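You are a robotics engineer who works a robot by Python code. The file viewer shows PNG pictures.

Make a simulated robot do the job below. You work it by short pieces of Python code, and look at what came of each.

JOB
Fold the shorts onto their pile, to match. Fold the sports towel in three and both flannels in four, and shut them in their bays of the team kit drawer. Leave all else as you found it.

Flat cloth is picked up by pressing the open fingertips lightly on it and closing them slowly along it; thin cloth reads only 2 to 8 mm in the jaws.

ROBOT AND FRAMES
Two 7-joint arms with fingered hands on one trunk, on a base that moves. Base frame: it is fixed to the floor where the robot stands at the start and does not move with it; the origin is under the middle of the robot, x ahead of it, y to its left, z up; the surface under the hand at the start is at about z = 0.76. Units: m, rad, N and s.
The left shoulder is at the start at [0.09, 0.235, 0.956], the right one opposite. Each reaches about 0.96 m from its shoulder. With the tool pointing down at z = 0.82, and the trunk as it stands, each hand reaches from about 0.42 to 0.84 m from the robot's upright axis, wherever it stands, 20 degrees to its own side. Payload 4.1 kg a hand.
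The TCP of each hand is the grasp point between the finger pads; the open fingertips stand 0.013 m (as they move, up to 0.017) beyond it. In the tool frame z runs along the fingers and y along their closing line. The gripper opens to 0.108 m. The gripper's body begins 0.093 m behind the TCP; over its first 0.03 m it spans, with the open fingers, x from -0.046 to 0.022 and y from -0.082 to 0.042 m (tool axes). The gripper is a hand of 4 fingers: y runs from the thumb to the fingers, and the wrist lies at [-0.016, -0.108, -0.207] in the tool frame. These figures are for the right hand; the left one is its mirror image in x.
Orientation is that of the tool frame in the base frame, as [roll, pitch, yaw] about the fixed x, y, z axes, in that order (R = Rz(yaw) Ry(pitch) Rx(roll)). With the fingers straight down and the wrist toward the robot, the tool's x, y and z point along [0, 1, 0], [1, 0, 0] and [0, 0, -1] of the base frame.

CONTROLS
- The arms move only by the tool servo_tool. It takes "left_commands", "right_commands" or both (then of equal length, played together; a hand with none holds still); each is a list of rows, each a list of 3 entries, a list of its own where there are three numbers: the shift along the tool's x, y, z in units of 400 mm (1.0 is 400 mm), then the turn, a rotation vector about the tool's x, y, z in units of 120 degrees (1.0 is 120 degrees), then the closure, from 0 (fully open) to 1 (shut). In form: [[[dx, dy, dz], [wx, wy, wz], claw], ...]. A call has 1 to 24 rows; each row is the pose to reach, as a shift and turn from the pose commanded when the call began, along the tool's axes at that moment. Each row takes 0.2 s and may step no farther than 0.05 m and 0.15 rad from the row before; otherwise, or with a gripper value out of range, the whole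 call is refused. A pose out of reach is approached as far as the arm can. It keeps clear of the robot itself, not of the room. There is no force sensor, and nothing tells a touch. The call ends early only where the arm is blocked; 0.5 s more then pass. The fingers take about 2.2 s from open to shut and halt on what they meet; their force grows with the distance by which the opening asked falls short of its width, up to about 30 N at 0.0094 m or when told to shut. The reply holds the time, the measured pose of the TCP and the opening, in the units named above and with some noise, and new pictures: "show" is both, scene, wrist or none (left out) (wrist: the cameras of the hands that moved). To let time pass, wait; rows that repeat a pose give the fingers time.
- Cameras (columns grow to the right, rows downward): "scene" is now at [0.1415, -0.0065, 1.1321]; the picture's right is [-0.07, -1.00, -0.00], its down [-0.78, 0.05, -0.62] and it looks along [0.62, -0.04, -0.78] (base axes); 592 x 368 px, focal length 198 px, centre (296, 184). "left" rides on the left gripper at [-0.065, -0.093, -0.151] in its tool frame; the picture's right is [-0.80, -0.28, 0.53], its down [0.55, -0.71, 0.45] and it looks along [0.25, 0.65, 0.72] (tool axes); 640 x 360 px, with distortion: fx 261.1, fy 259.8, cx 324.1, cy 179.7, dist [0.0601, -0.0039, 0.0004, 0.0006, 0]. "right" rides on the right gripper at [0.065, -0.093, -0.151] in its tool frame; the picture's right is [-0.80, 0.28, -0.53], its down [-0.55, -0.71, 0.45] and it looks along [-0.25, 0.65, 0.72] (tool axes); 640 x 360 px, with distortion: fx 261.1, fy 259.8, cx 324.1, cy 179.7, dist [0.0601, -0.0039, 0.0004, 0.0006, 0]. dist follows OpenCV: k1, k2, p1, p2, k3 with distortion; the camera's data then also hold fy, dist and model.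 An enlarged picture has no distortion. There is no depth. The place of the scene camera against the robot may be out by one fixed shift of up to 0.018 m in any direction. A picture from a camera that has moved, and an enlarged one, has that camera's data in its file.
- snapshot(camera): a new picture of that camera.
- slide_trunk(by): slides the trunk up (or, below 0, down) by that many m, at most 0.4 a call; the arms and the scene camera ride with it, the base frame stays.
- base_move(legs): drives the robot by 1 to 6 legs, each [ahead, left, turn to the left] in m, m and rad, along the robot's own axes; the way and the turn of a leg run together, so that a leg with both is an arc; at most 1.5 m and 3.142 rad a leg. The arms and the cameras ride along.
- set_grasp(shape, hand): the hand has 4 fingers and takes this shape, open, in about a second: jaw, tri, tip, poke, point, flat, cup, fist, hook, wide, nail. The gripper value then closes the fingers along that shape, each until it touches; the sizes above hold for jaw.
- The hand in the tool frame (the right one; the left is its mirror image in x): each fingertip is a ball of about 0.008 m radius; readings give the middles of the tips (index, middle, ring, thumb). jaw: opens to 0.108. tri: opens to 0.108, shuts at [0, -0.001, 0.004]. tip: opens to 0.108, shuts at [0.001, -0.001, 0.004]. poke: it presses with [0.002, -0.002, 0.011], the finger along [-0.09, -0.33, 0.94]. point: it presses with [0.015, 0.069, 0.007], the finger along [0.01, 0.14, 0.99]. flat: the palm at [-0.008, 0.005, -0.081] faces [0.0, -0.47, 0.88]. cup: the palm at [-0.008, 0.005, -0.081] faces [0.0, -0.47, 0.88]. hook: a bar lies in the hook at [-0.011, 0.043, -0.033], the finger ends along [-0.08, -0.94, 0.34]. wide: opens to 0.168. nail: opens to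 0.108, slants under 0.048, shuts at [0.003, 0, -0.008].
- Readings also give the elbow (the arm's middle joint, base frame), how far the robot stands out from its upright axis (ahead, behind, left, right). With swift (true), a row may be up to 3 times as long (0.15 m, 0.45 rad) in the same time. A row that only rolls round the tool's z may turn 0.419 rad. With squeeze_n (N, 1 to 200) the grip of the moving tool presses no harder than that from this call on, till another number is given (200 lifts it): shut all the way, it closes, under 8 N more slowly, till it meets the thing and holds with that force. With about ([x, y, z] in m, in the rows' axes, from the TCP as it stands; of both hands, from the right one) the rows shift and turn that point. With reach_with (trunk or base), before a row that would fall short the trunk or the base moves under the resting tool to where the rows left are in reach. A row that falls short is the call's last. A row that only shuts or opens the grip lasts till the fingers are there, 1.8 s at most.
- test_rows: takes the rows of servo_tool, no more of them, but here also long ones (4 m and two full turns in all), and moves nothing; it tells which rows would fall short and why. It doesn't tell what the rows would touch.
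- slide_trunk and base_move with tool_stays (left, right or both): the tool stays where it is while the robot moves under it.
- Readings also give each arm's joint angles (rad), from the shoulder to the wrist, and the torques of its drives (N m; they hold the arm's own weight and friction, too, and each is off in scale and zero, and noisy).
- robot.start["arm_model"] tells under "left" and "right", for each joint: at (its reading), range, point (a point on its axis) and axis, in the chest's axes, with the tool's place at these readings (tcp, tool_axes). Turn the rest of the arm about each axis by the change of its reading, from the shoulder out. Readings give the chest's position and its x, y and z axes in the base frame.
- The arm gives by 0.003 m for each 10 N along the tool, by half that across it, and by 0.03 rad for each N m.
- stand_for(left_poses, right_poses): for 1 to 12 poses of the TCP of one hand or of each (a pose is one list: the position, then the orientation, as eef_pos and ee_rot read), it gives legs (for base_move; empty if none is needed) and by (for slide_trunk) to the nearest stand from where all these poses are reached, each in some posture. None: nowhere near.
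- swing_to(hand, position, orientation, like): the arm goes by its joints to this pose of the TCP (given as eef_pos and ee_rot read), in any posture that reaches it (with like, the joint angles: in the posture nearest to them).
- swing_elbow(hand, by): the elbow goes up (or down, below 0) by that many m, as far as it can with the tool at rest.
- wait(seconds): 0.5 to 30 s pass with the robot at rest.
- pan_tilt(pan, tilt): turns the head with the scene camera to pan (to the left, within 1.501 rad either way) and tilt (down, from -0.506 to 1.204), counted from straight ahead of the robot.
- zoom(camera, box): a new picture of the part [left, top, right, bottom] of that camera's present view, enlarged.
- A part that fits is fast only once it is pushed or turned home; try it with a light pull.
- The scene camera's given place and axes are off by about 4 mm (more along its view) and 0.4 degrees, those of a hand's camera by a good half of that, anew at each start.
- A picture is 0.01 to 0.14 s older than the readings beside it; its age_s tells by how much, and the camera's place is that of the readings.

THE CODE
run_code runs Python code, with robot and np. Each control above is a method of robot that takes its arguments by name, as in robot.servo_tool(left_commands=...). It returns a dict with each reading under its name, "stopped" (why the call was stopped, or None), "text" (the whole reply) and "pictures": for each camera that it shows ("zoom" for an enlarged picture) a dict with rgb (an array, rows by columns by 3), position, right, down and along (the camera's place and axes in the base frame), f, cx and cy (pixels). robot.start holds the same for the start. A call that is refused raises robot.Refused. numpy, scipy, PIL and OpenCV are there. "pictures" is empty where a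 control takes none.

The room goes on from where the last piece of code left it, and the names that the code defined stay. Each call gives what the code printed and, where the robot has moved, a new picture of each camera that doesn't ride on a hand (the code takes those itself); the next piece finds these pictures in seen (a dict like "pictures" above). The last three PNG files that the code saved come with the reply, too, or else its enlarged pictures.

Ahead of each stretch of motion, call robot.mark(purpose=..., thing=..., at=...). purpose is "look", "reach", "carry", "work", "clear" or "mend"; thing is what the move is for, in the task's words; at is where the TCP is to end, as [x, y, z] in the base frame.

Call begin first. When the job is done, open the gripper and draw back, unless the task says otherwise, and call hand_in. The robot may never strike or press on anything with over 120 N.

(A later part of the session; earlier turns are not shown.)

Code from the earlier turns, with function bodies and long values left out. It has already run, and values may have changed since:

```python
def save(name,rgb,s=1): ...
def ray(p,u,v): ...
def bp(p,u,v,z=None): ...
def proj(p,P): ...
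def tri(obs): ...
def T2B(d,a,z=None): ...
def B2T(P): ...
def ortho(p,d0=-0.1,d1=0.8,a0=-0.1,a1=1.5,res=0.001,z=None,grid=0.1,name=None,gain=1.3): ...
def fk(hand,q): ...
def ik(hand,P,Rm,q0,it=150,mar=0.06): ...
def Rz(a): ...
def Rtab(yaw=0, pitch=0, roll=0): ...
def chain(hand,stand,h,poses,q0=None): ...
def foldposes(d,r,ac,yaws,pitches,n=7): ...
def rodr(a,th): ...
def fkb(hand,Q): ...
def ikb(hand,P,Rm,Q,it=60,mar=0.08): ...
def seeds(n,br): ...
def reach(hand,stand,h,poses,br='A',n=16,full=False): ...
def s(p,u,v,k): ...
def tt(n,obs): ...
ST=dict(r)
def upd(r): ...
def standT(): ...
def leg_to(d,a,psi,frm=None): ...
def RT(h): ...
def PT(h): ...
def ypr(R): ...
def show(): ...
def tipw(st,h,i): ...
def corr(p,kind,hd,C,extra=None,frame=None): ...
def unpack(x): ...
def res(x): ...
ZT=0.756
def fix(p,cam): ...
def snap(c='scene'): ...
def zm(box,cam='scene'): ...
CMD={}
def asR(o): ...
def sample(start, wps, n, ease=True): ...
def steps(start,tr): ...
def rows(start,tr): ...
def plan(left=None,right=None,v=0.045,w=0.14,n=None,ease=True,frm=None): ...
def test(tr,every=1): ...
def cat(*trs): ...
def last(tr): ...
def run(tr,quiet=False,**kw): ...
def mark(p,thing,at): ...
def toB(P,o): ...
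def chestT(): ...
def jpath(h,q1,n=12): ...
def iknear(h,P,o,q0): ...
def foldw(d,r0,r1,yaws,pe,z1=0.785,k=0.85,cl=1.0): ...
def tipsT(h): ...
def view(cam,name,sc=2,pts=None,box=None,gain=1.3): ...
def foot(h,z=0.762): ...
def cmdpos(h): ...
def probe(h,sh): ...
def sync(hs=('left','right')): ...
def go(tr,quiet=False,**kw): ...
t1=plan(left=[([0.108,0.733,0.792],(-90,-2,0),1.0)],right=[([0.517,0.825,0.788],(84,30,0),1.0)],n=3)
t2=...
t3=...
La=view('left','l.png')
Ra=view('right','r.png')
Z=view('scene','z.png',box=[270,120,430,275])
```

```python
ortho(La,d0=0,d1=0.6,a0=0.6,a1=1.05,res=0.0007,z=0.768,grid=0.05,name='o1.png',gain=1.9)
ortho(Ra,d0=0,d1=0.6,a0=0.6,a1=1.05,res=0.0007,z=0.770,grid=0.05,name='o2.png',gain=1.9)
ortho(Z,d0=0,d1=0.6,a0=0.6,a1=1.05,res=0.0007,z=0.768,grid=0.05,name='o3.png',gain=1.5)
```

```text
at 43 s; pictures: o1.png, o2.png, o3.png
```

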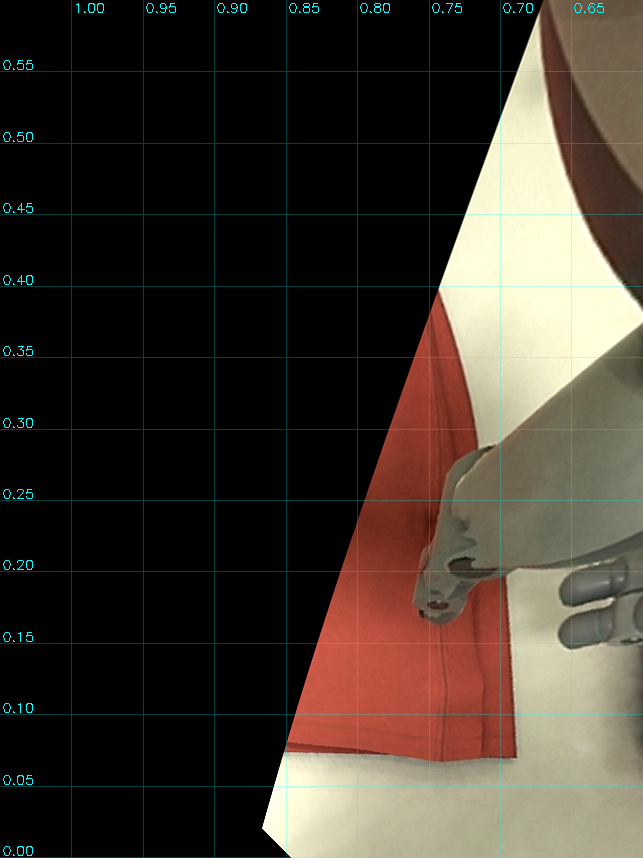

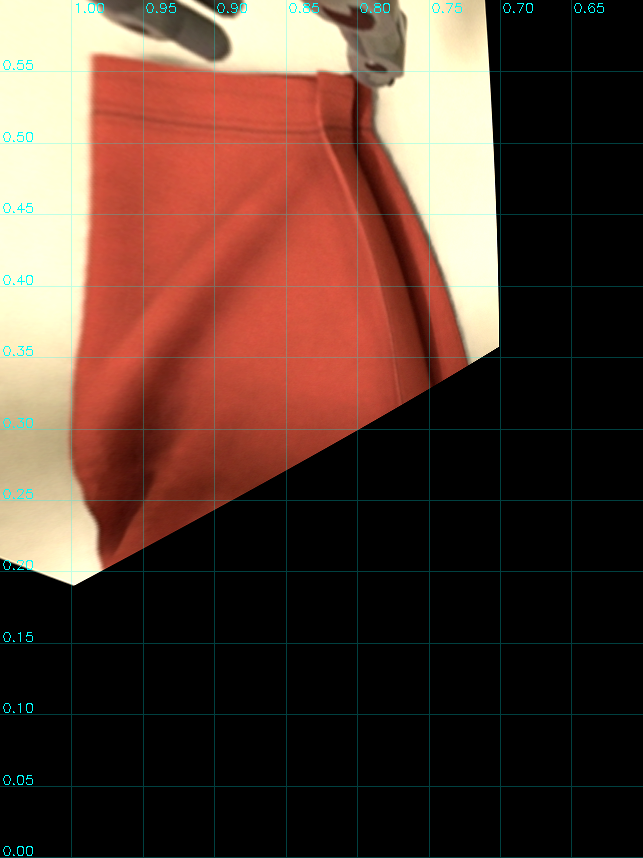

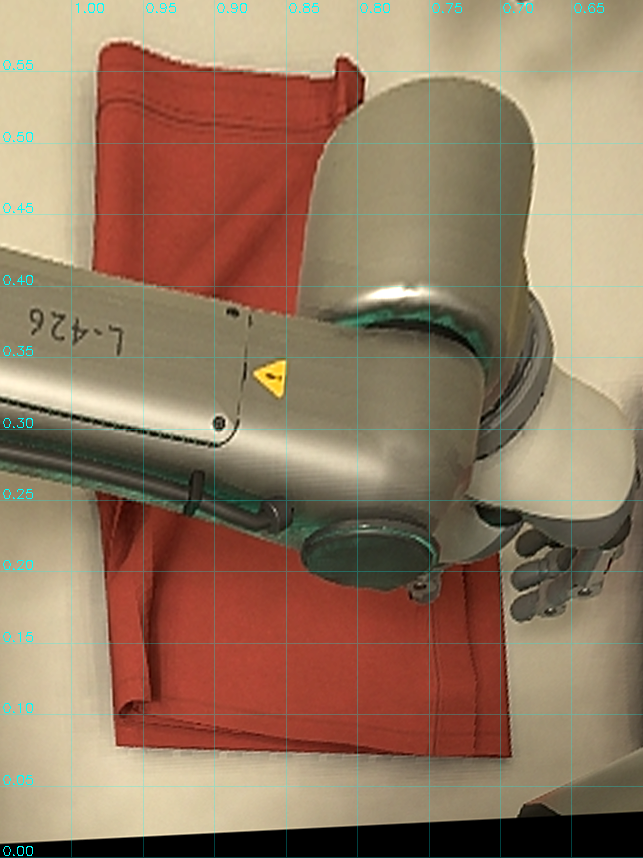

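```python
mark('reach','shorts',[0.125,0.742,0.775])
t1=plan(left=[([0.125,0.743,0.81],(-90,0,0),0.72),([0.125,0.743,0.775],(-90,0,0),0.72)],right=[([0.39,0.782,0.82],(80,0,0),0.70),([0.385,0.783,0.776],(80,0,0),0.70)],v=0.03)
t2=plan(left=[([0.125,0.730,0.775],(-90,0,0),1)],right=[([0.383,0.770,0.775],(80,0,0),1)],n=6,frm=last(t1),ease=False)
t3=plan(left=[([0.122,0.712,0.795],(-90,0,0),1)],right=[([0.383,0.745,0.795],(80,0,0),1)],n=6,frm=last(t2),ease=False)
test(cat(t1,t2,t3))
```

```text
20 of 20 rows: every row is in reach
left fingertips at the last pose, as now bent (base frame): [[0.699, 0.3, 0.791], [0.717, 0.293, 0.791], [0.733, 0.286, 0.795], [0.731, 0.35, 0.792]]
right fingertips at the last pose, as now bent (base frame): [[0.981, 0.289, 0.791], [0.996, 0.28, 0.791], [1.012, 0.27, 0.795], [0.96, 0.234, 0.792]]
at 43 s; pictures: scene
```

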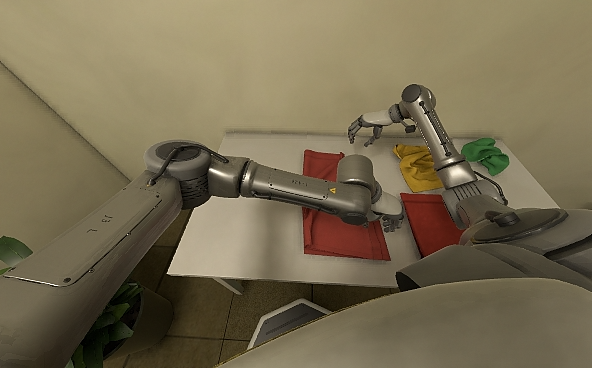

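```python
run(t1);print(ST['left_fingertips'],ST['right_fingertips'])
run(cat(t2,{h:[t2[h][-1]] for h in t2}));print(ST['left_fingertips'],ST['right_fingertips'])
La=view('left','l.png',box=[230,150,490,310],gain=1.6);Ra=view('right','r.png',box=[150,150,440,330],gain=1.6)
```

```text
8 rows; err mm {'left': ([0.1, -0.6, 1.9], 0.1), 'right': ([2.2, -0.2, 1.7], 0.1)}
t 45.0 stand [-0.269  0.954 25.004] chest z 1.2436
left [0.1251 0.7424 0.7769] [-90.   -0.   -0.1] w 0.029 q [ 1.18 -0.22 -1.7   1.47  1.09 -0.69  0.02] tq [12.8 -2.7  6.8  3.6 -0.3  0.4 -0.1]
right [0.3872 0.7828 0.7777] [80.1 -0.   0. ] w 0.0331 q [ 0.09  0.73  0.01  1.76  1.22 -1.35 -0.82] tq [11.3 13.1  6.4  7.4 -0.2  0.4  0.2]
[[-0.0098, 0.0228, 0.0044], [0.0107, 0.0235, 0.0032], [0.0272, 0.0224, -0.0003], [0.001, -0.0227, 0.0028]] [[0.0081, 0.0225, 0.004], [-0.0102, 0.0242, 0.0038], [-0.0271, 0.0242, 0.0003], [-0.0025, -0.0253, 0.0027]]
7 rows; err mm {'left': ([-0.1, 0.0, 0.7], 0.1), 'right': ([-0.5, 1.3, 1.6], 0.1)}
t 46.9 stand [-0.269  0.954 25.004] chest z 1.2435
left [0.1249 0.73   0.7757] [-90.   -0.   -0.1] w 0.0054 q [ 1.18 -0.26 -1.7   1.43  1.1  -0.69  0.02] tq [13.5 -3.   7.4  3.6 -0.4  0.7 -0.1]
right [0.3825 0.7713 0.7766] [80.1 -0.   0. ] w 0.0061 q [ 0.06  0.74  0.03  1.76  1.24 -1.35 -0.84] tq [10.8 14.7  6.4  6.9 -0.6  0.4  0.2]
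[[-0.0147, 0.0099, 0.0035], [0.0098, 0.0076, 0.0019], [0.0274, 0.0071, 0.0009], [-0.0034, 0.0017, -0.0019]] [[0.0057, 0.0135, 0.0043], [-0.0119, 0.0067, 0.0014], [-0.0268, 0.0073, 0.0011], [0.0033, 0.0018, -0.002]]
at 48 s; pictures: scene, l.png, r.png
```

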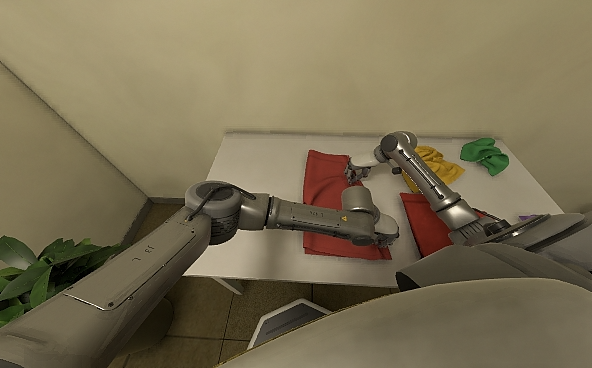

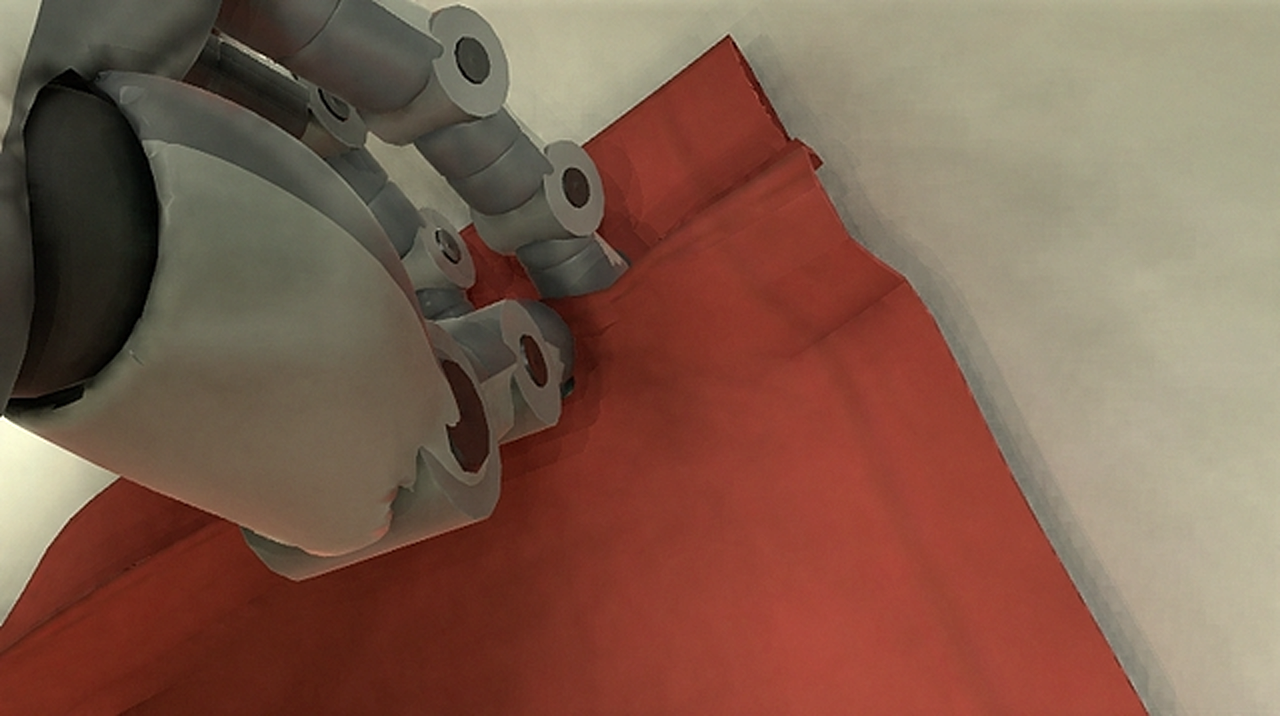

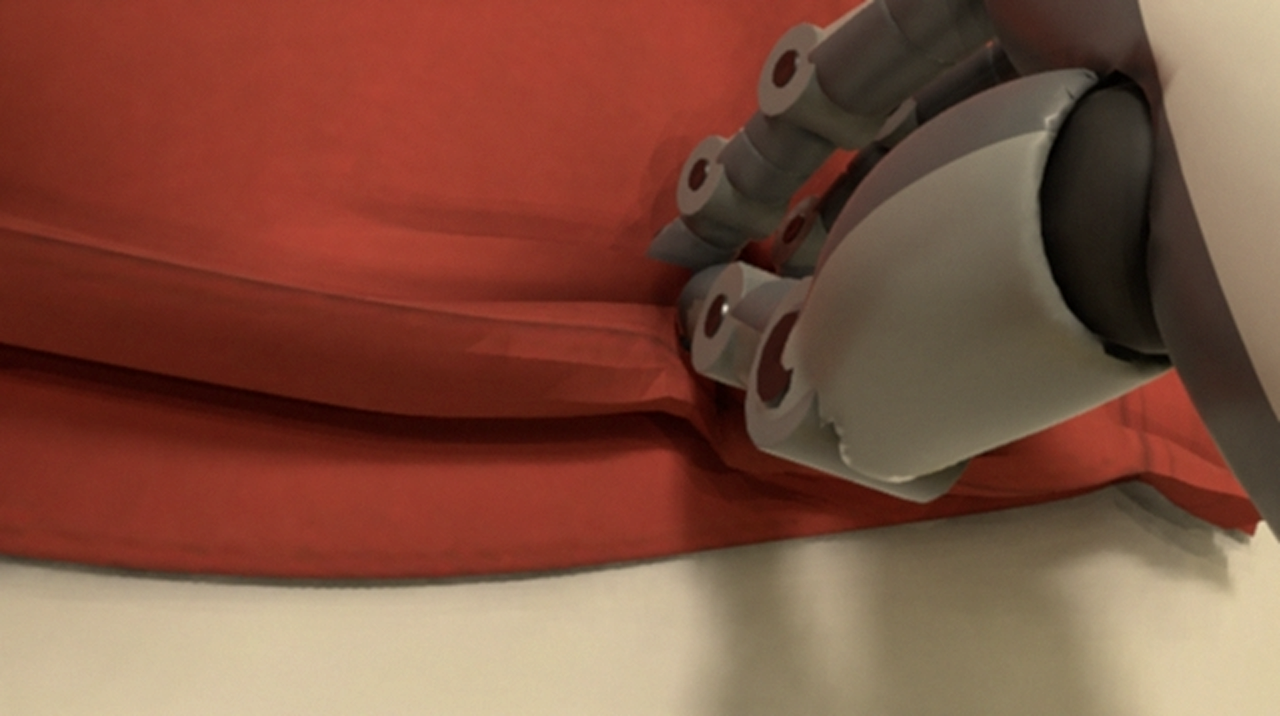

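```python
mark('work','shorts',[0.122,0.705,0.795])
go(plan(left=[([0.124,0.727,0.792],(-90,0,0),1),([0.122,0.706,0.797],(-90,0,0),1)],right=[([0.383,0.765,0.793],(80,0,0),1),([0.383,0.742,0.798],(80,0,0),1)],n=6))
La=view('left','l.png',gain=1.6);Ra=view('right','r.png',gain=1.6);Z=view('scene','z.png',box=[270,120,430,275])
```

```text
6 rows; err mm {'left': ([-1.6, -0.5, 0.1], 0.2), 'right': ([1.8, 1.0, -0.4], 0.1)}
t 49.8 stand [-0.269  0.954 25.004] chest z 1.2429
left [0.1204 0.7055 0.7971] [-90.   -0.2  -0.1] w 0.0011 q [ 1.22 -0.3  -1.66  1.42  1.1  -0.72  0.04] tq [12.8 -3.   9.   4.1 -0.7  1.1  0. ]
right [0.3848 0.743  0.7976] [80.1 -0.   0. ] w 0.0 q [ 0.04  0.79  0.09  1.78  1.3  -1.38 -0.85] tq [11.9 16.9  6.9  7.  -0.4  0.5  0.2]
at 50 s; pictures: scene, l.png, r.png, z.png
```

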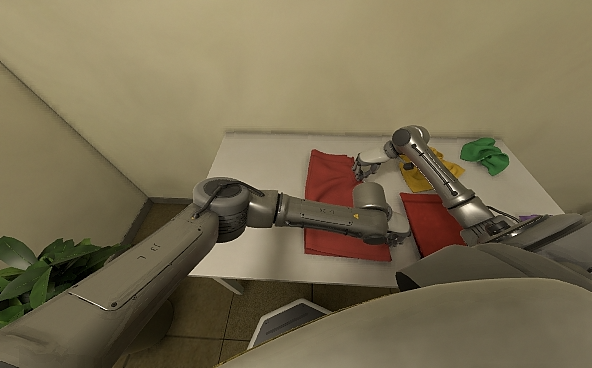

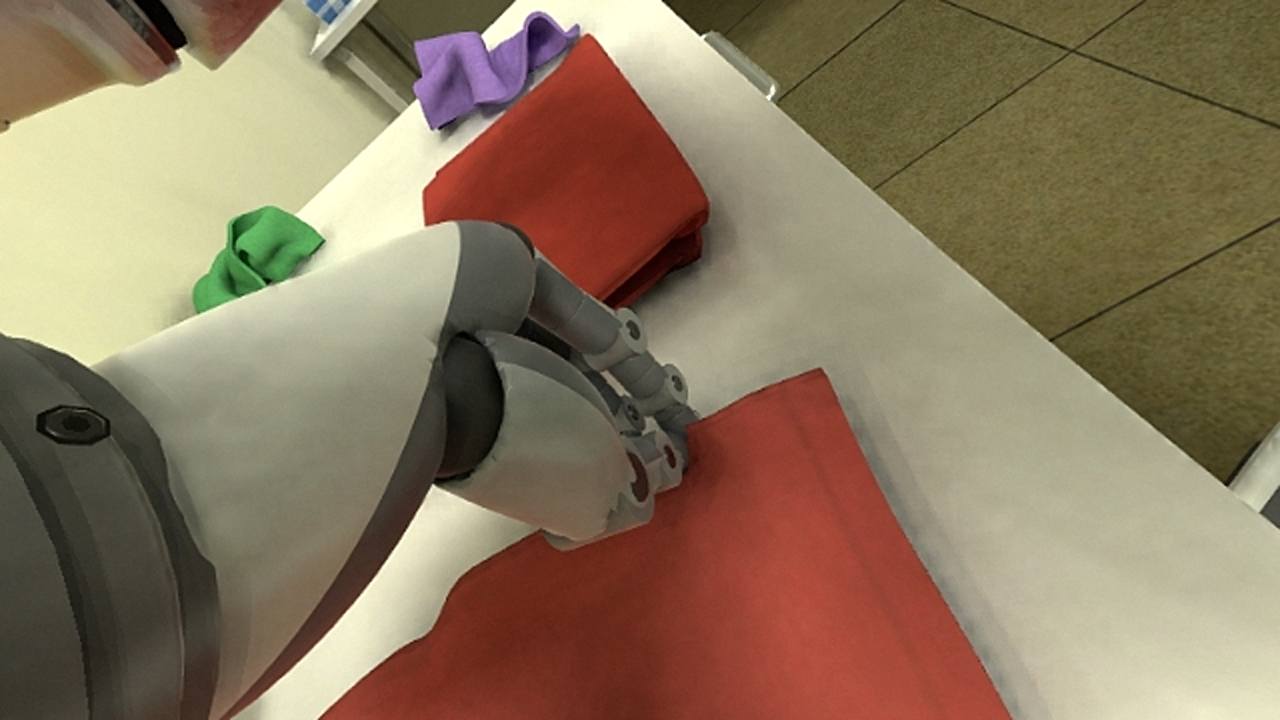

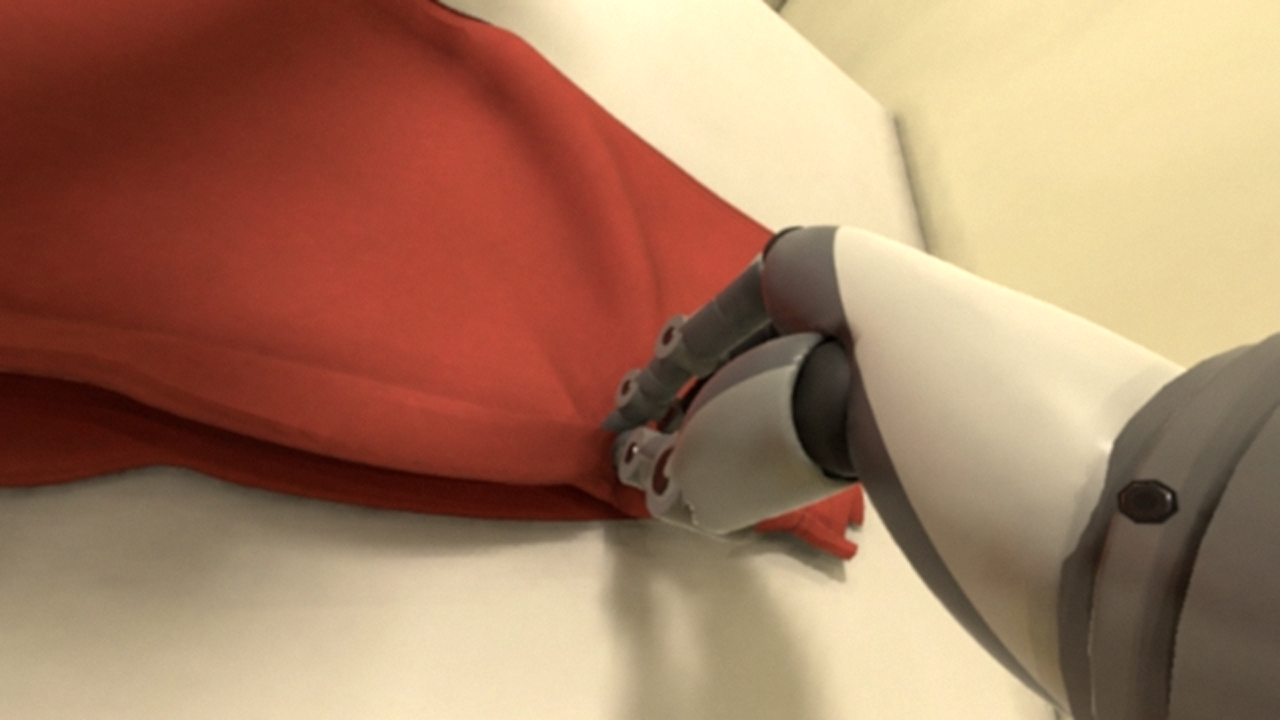

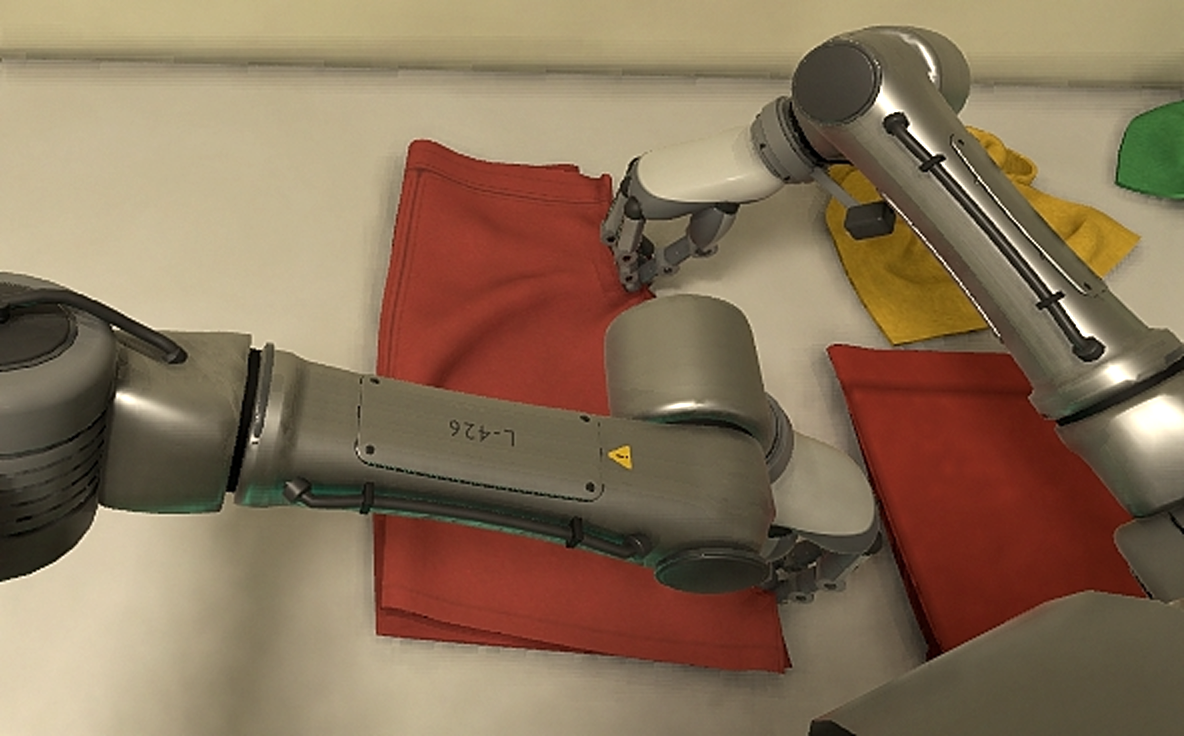

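```python
t1=plan(left=[([0.122,0.707,0.783],(-90,0,0),1.0)],right=[([0.384,0.760,0.779],(80,0,0),1.0)],n=4)
t2=plan(left=[([0.122,0.697,0.784],(-90,0,0),0.75)],right=[([0.384,0.760,0.779],(80,0,0),0.68)],n=5,frm=last(t1),ease=False)
t3=plan(left=[([0.122,0.70,0.82],(-90,0,0),0.7,0.15),([0.15,0.85,0.91],(-88,0,0),0.6,0.5),([0.20,1.12,0.93],(-75,0,0),0.55,1)],right=[([0.384,0.757,0.815],(80,0,0),0.65,0.15),([0.37,0.73,0.89],(80,0,0),0.6,0.5),([0.36,0.70,0.93],(85,0,0),0.55,1)],v=0.045,frm=last(t2))
mark('clear','shorts',[0.20,1.12,0.93])
go(cat(t1,t2,t3))
Z=view('scene','z.png',box=[270,120,430,275]);ortho(Z,d0=0,d1=0.6,a0=0.55,a1=1.05,res=0.0007,z=0.768,grid=0.05,name='o3.png',gain=1.5)
```

```text
13 of 25 left hand would fall short: row 4, 5 (row 4: the arm would meet the robot's body; short by 0.003 m and 0.0 rad; another posture of the arm reaches the last pose; with reach_with the robot looks for a place from which the rows are in reach)
left fingertips at the last pose, as now bent (base frame): [[0.927, 0.664, 0.925], [0.948, 0.667, 0.926], [0.967, 0.669, 0.929], [0.937, 0.673, 0.93]]
right fingertips at the last pose, as now bent (base frame): [[0.932, 0.241, 0.925], [0.947, 0.227, 0.927], [0.961, 0.217, 0.93], [0.934, 0.23, 0.931]]
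Traceback (most recent call last):
  File "code32", line 6, in <module>
    go(cat(t1,t2,t3))
    ~~^^^^^^^^^^^^^^^
  File "code25", line 7, in go
    print(len(idx),'of',n,r['text']);raise RuntimeError('not run')
                                     ^^^^^^^^^^^^^^^^^^^^^^^^^^^^^
RuntimeError: not run
at 50 s; pictures: scene
```

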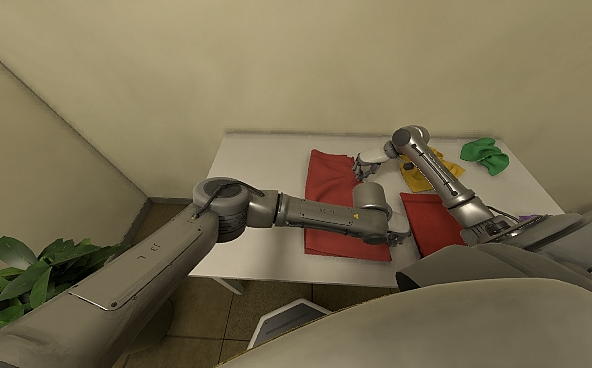

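```python
t1=plan(left=[([0.122,0.707,0.785],(-90,5,0),1.0)],right=[([0.384,0.760,0.779],(80,0,0),1.0)],n=4)
t2=plan(left=[([0.122,0.700,0.787],(-90,7,0),0.75)],right=[([0.384,0.760,0.779],(80,0,0),0.68)],n=5,frm=last(t1),ease=False)
t3=plan(left=[([0.122,0.705,0.82],(-90,7,0),0.7,0.15),([0.17,0.86,0.89],(-90,3,0),0.6,0.55),([0.26,1.06,0.90],(-85,0,0),0.5,1)],right=[([0.384,0.757,0.815],(80,0,0),0.65,0.15),([0.35,0.71,0.88],(80,0,0),0.6,0.55),([0.31,0.67,0.90],(85,0,0),0.5,1)],v=0.047,frm=last(t2))
mark('clear','shorts',[0.26,1.06,0.90])
go(cat(t1,t2,t3))
Z=view('scene','z.png',box=[270,120,430,275]);ortho(Z,d0=0,d1=0.6,a0=0.55,a1=1.05,res=0.0007,z=0.768,grid=0.05,name='o3.png',gain=1.5)
```

```text
23 rows; err mm {'left': ([-1.1, 1.0, 0.5], 0.1), 'right': ([-0.8, -0.2, 0.7], 0.3)}
t 54.9 stand [-0.269  0.954 25.004] chest z 1.2428
left [0.2589 1.061  0.9005] [-85.1   0.1   0. ] w 0.0536 q [ 1.37  0.47 -1.46  1.72  1.72 -0.79 -0.56] tq [21.8  4.7 10.1  1.9 -0.3  0.9 -0. ]
right [0.3092 0.6698 0.9007] [85.1  0.2 -0.2] w 0.0534 q [-0.2   0.92  0.41  2.04  1.56 -1.56 -0.84] tq [ 6.8 17.7  7.2  5.8  0.   0.4  0.1]
at 55 s; pictures: scene, z.png, o3.png
```

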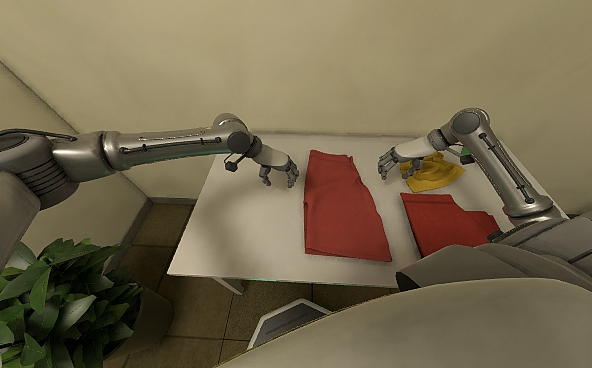

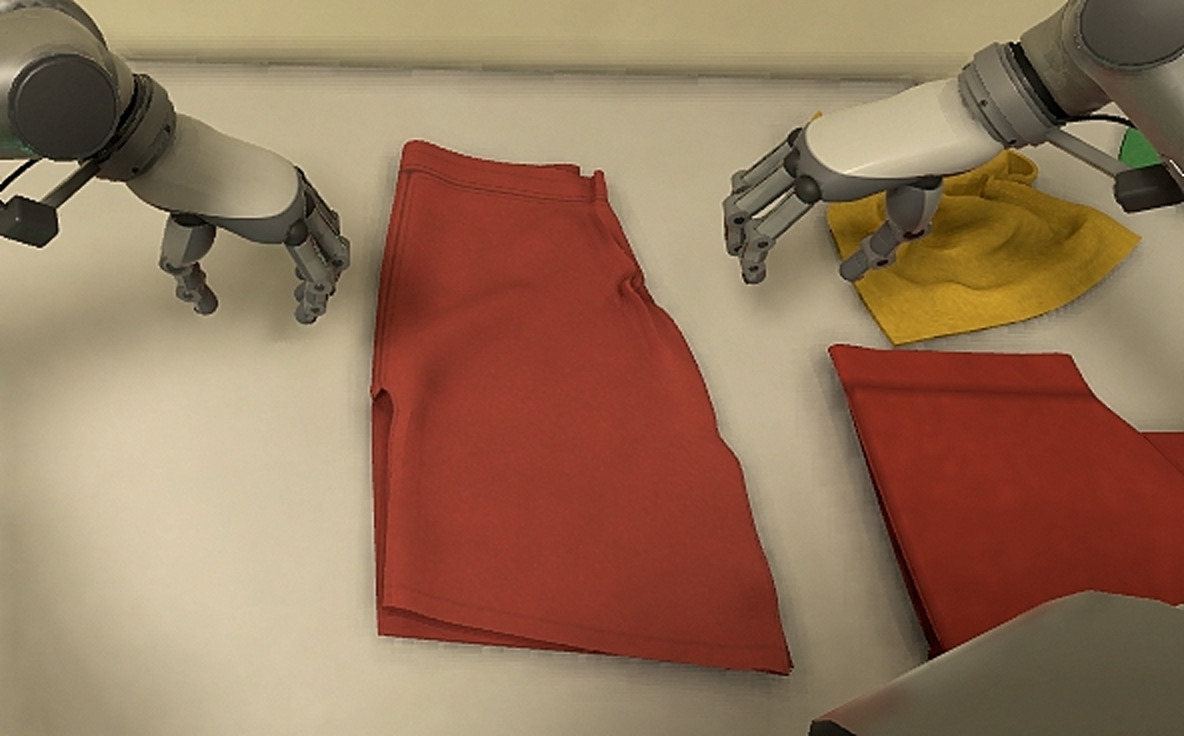

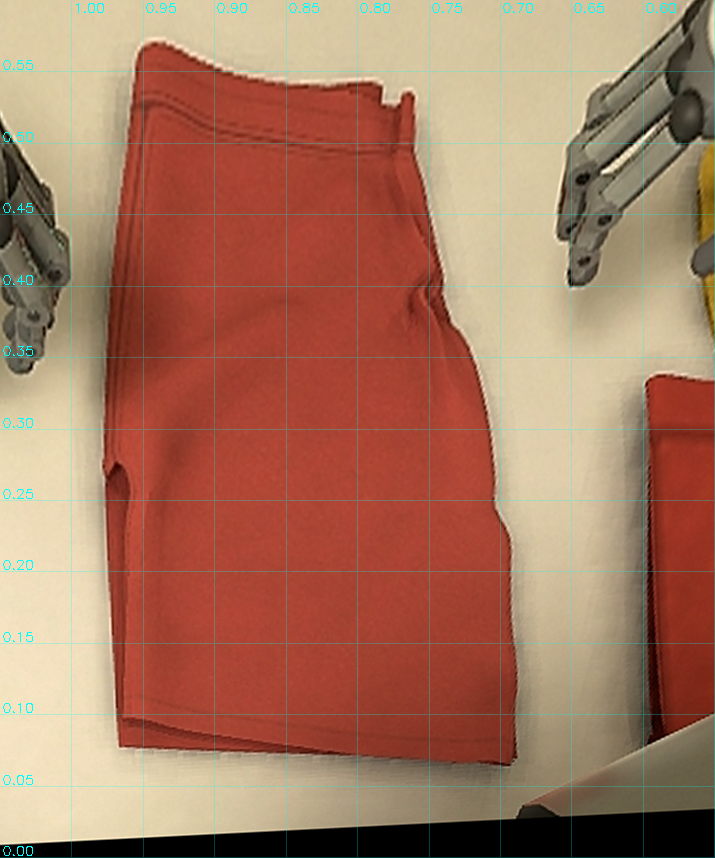

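```python
mark('reach','shorts',[0.29,0.96,0.775])
r=upd(robot.base_move(legs=[leg_to(-0.38,0.66,0)],tool_stays='both'));print(r['text'][-600:]);show()
r=upd(robot.pan_tilt(pan=0.0,tilt=0.92));sync()
Z=view('scene','z.png',box=[170,90,430,260]);ortho(Z,d0=0,d1=0.6,a0=0.2,a1=1.05,res=0.0007,z=0.768,grid=0.05,name='o3.png',gain=1.5)
ortho(Z,d0=0,d1=0.4,a0=0.2,a1=0.7,res=0.0005,z=0.785,grid=0.05,name='o2.png',gain=1.8);
```

```text
e: jaw
right_fingertips: [[0.0093, 0.0337, 0.0044], [-0.01, 0.0345, 0.0051], [-0.0266, 0.0348, 0.0004], [-0.0032, -0.035, 0.0034]]
right_joint angles: [0.913, 0.255, -0.552, 1.339, 1.143, -1.424, -0.674]
right_joint torques: [26.81, 2.75, 5.55, 7.52, -0.18, 0.51, 0.15]
right_elbow: [0.5089, 0.0627, 1.0384]
trunk travel left (down, up): [-0.752, 0.188]
robot x, y, heading: [0.231, 0.4649, -0.39]
stands out: [0.754, 0.289, 0.614, 0.346]
chest position: [0.2398, 0.4636, 1.2452]
chest axes: [[0.926, -0.3774, -0.0047], [0.3774, 0.926, -0.0017], [0.005, -0.0002, 1.0]]
head pan, tilt: [-0.382, 0.918]
t 61.6 stand [-0.384  0.666 -0.951] chest z 1.2452
left [0.2633 1.0623 0.9002] [-86.    0.5   0.1] w 0.0535 q [ 1.03  1.2  -1.18  1.35  2.2  -1.13 -1.36] tq [20.5 12.5  9.2  0.6  0.   0.3 -0.1]
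right [0.3119 0.6709 0.9006] [84.7  0.1  0.1] w 0.0535 q [ 0.91  0.26 -0.55  1.34  1.14 -1.42 -0.67] tq [26.8  2.8  5.6  7.5 -0.2  0.5  0.2]
at 63 s; pictures: scene, z.png, o3.png, o2.png
```

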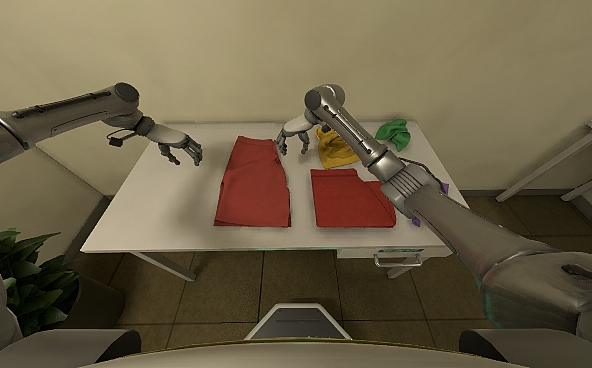

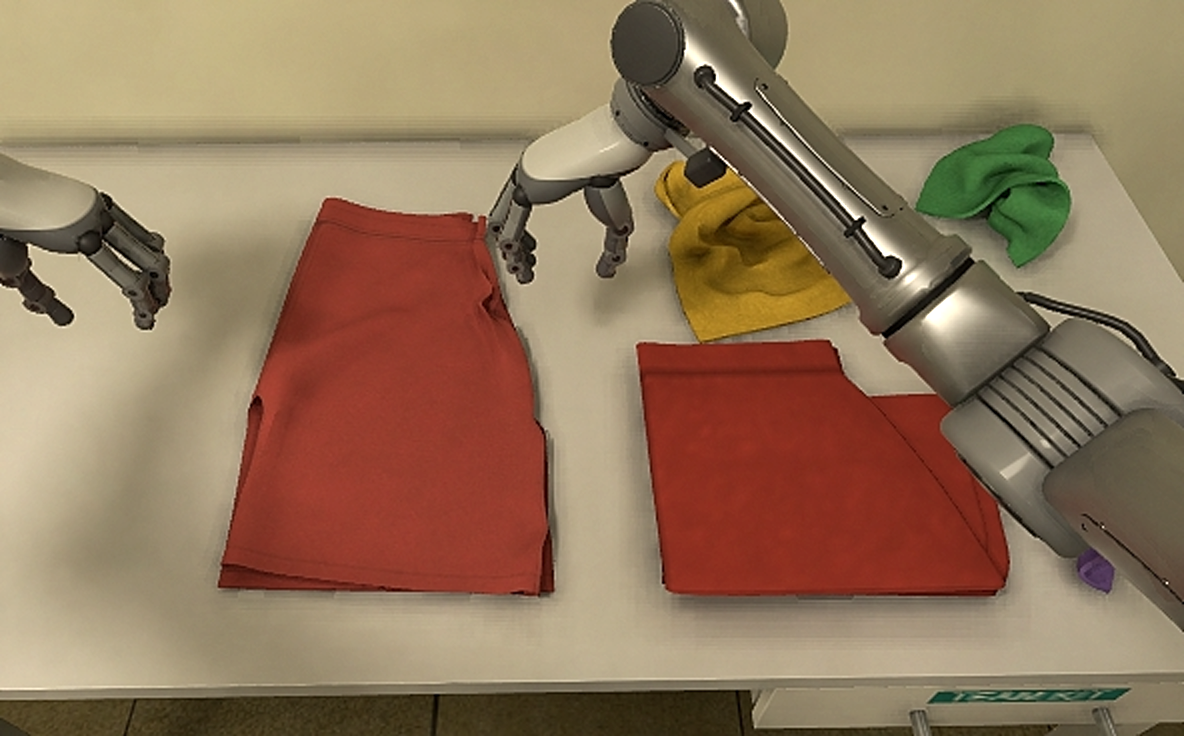

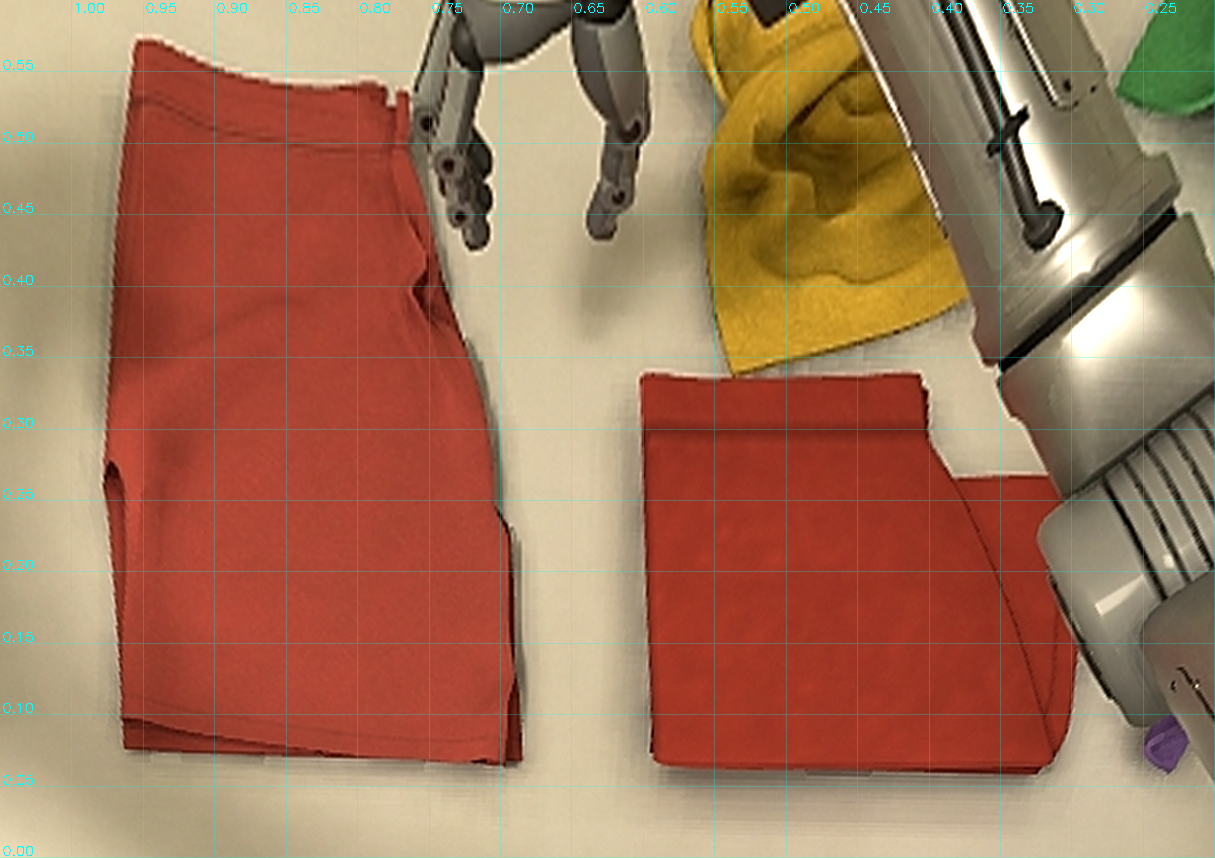

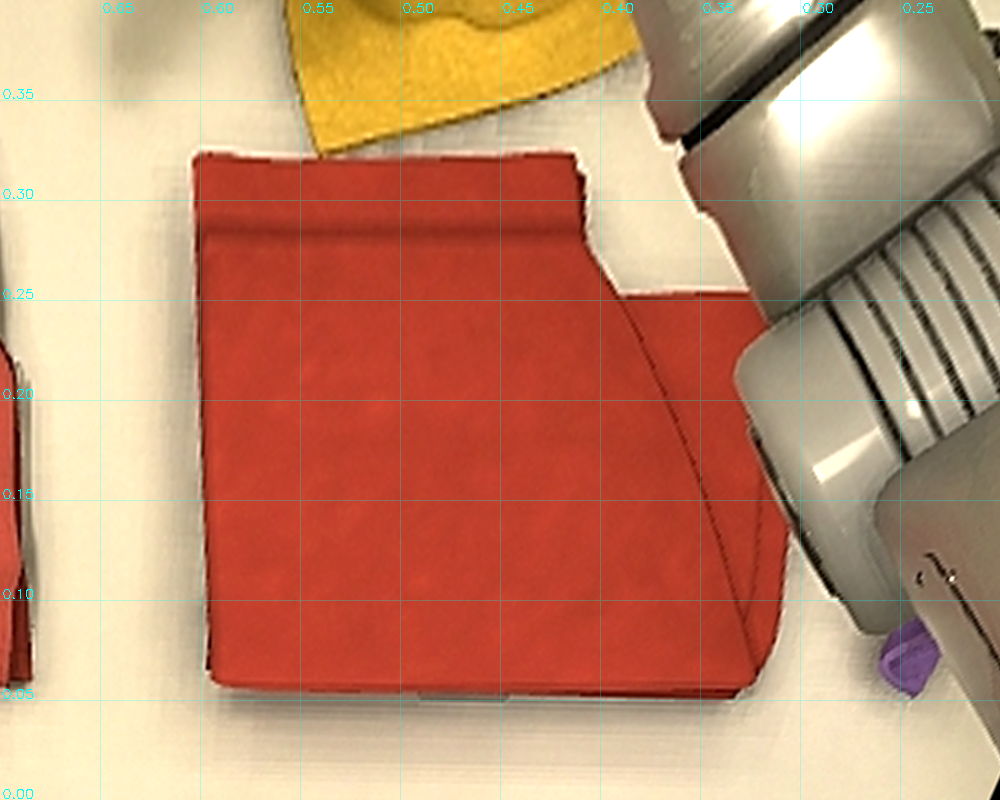

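```python
def scoop(edge,yaw,bite=0.04,t=0.009,gap=0.022,n=8,z0=None,press=0.001,pmax=24,roll=0):
    # fingers pin the cloth 'bite' inside the edge, the thumb sweeps in along the surface
    z0=ZT if z0 is None else z0
    u=np.array([np.cos(np.radians(yaw)),np.sin(np.radians(yaw))]);f=np.array(edge)+bite*u;o=[]
    for s_ in np.linspace((bite+gap)/2,0.011,n+1):
        th=min(np.arcsin(min(0.9,(t+0.001)/2/s_)),np.radians(pmax))
        xy=f-u*(s_*np.cos(th)+0.004*np.sin(th));z=z0+0.008+0.003*np.cos(th)+s_*np.sin(th)-press
        o.append((np.array([xy[0],xy[1],z]),Rtab(yaw,np.degrees(th),roll),float(np.clip(1-(2*s_-0.016)/0.108,0,1))))
    o+= [(o[-1][0],o[-1][1],1.0)]*2
    return o
def above(w,dz): return (w[0]+[0,0,dz],w[1],w[2])
sl=scoop((0.292,0.978),-90,bite=0.042,t=0.010);sr=scoop((0.275,0.708),90,bite=0.042,t=0.009)
mark('reach','shorts',sl[0][0])
t1=plan(left=[above(sl[0],0.04),sl[0]],right=[above(sr[0],0.04),sr[0]],v=0.03)
go(t1);print(np.round(tipsT('left'),3),np.round(tipsT('right'),3))
La=view('left','l.png',gain=1.6);Ra=view('right','r.png',gain=1.6);Z=view('scene','z.png',box=[200,140,320,220])
```

```text
9 rows; err mm {'left': ([0.4, 3.0, 7.1], 0.3), 'right': ([0.4, 0.6, 7.1], 0.6)}
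t 65.0 stand [-0.383  0.666 -0.951] chest z 1.2442
left [0.2924 0.9713 0.7786] [-89.9   9.6   0.1] w 0.0486 q [ 0.94  0.82 -1.09  0.91  2.22 -1.18 -1.64] tq [15.8  7.1  3.3  0.7 -0.1  0.5 -0.3]
right [0.2754 0.7184 0.7781] [90.2  8.6 -0.5] w 0.0493 q [ 0.79  0.17 -0.64  1.16  1.24 -1.17 -0.96] tq [15.4 -0.2  1.   3.5 -0.  -0.4  0.1]
[[0.284 0.939 0.78 ]
 [0.302 0.941 0.78 ]
 [0.32  0.94  0.784]
 [0.295 1.002 0.77 ]] [[0.266 0.751 0.779]
 [0.285 0.75  0.779]
 [0.302 0.75  0.782]
 [0.278 0.687 0.771]]
at 65 s; pictures: scene, l.png, r.png, z.png
```

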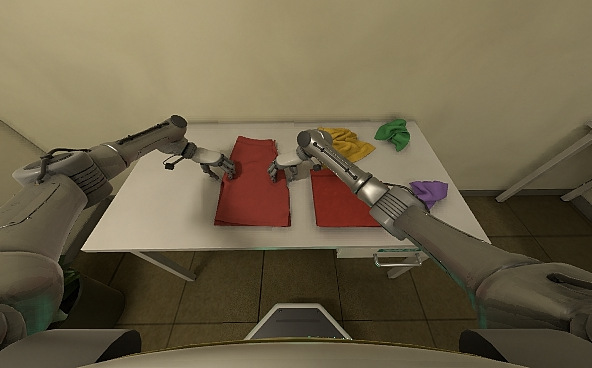

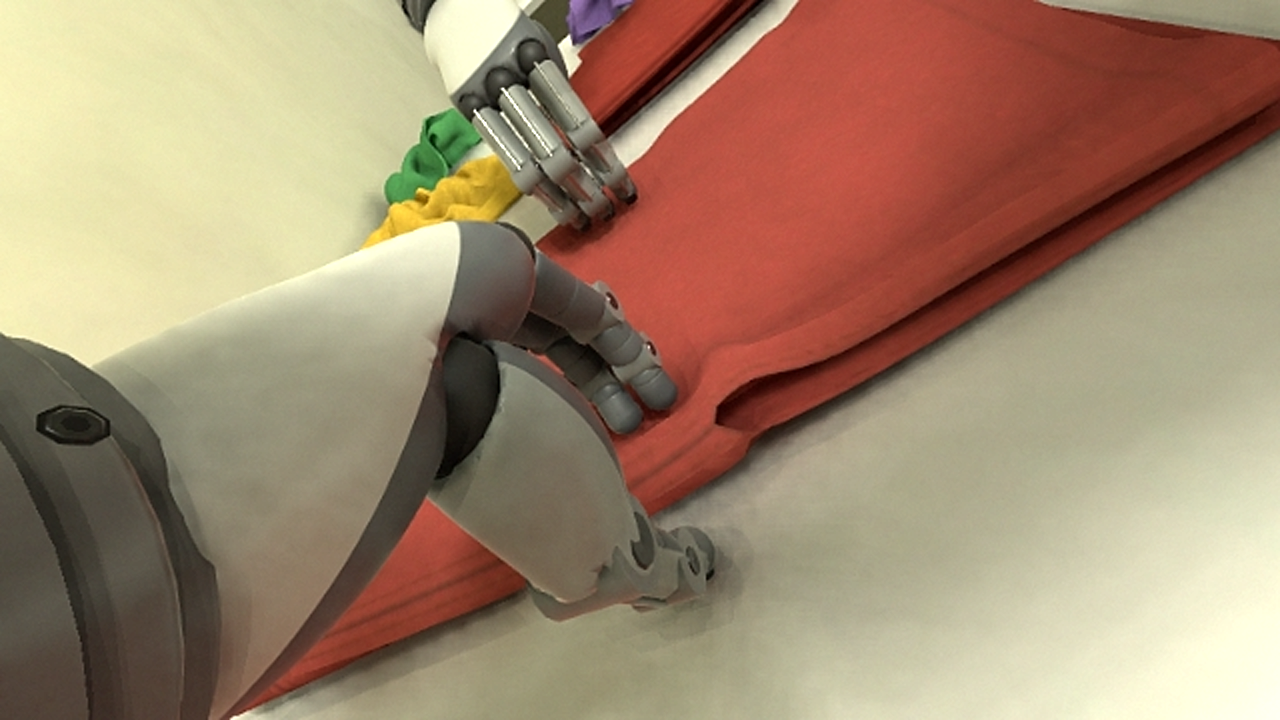

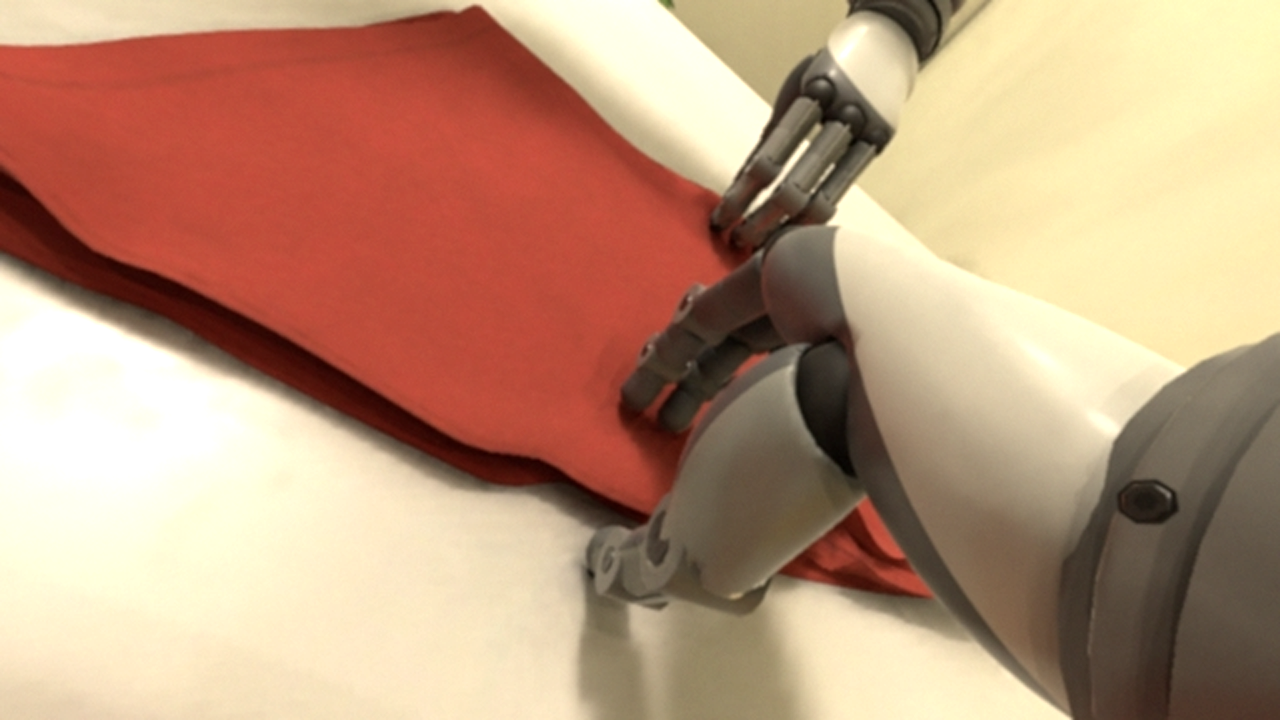

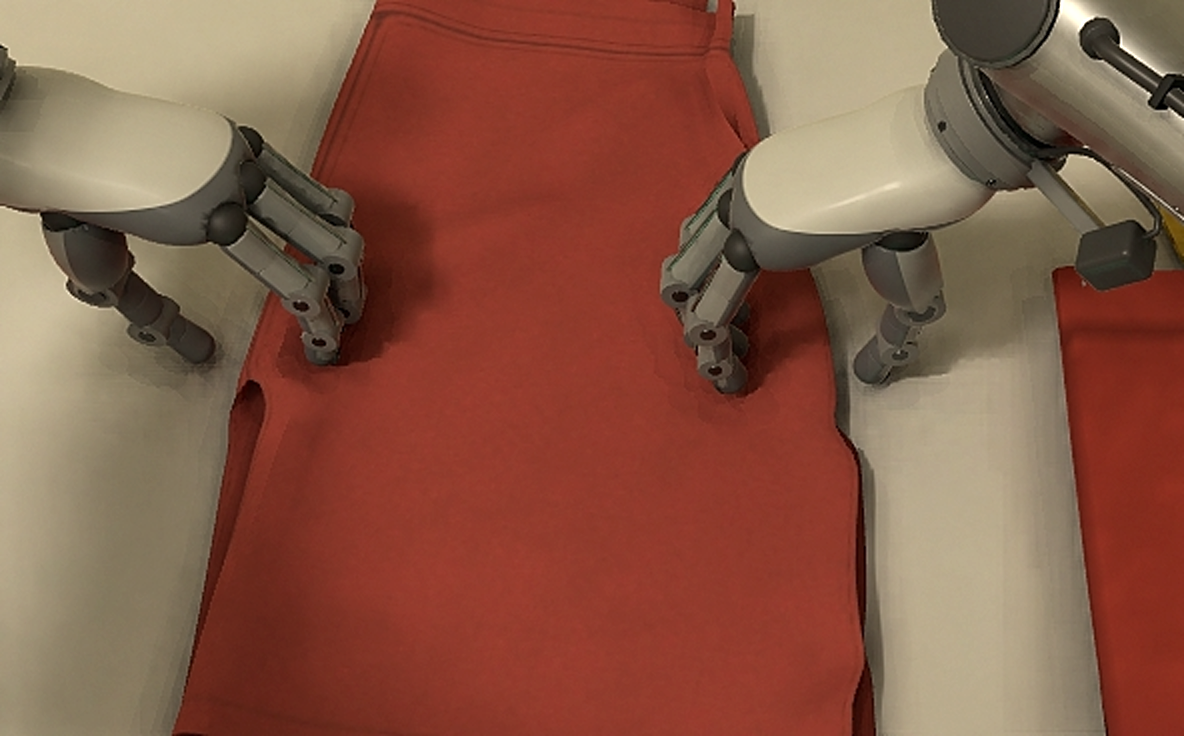

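```python
ZC=0.762
sl=scoop((0.292,0.978),-90,bite=0.042,t=0.004,z0=ZC,press=0.002);sr=scoop((0.275,0.708),90,bite=0.042,t=0.004,z0=ZC,press=0.002)
go(dict(left=sl,right=sr));print(np.round(tipsT('left'),3),np.round(tipsT('right'),3))
La=view('left','l.png',gain=1.6);Ra=view('right','r.png',gain=1.6);Z=view('scene','z.png',box=[200,140,320,220])
```

```text
11 rows; err mm {'left': ([1.7, -0.2, 0.7], 0.2), 'right': ([0.6, 1.3, 0.5], 0.4)}
t 68.1 stand [-0.383  0.666 -0.951] chest z 1.2448
left [0.2937 0.9474 0.7741] [-90.2  13.3   0.1] w 0.0075 q [ 0.92  0.8  -1.07  0.91  2.27 -1.18 -1.66] tq [19.9 10.7  6.   1.9  0.2  0.2  0. ]
right [0.2756 0.7397 0.7739] [89.7 13.4  0.1] w 0.0018 q [ 0.78  0.14 -0.61  1.13  1.29 -1.13 -1.02] tq [22.6  0.9  4.6  7.6 -0.1  0.3  0.2]
[[0.28  0.934 0.773]
 [0.303 0.934 0.773]
 [0.321 0.939 0.776]
 [0.29  0.947 0.776]] [[0.264 0.752 0.772]
 [0.285 0.749 0.772]
 [0.304 0.744 0.775]
 [0.273 0.741 0.775]]
at 69 s; pictures: scene, l.png, r.png, z.png
```

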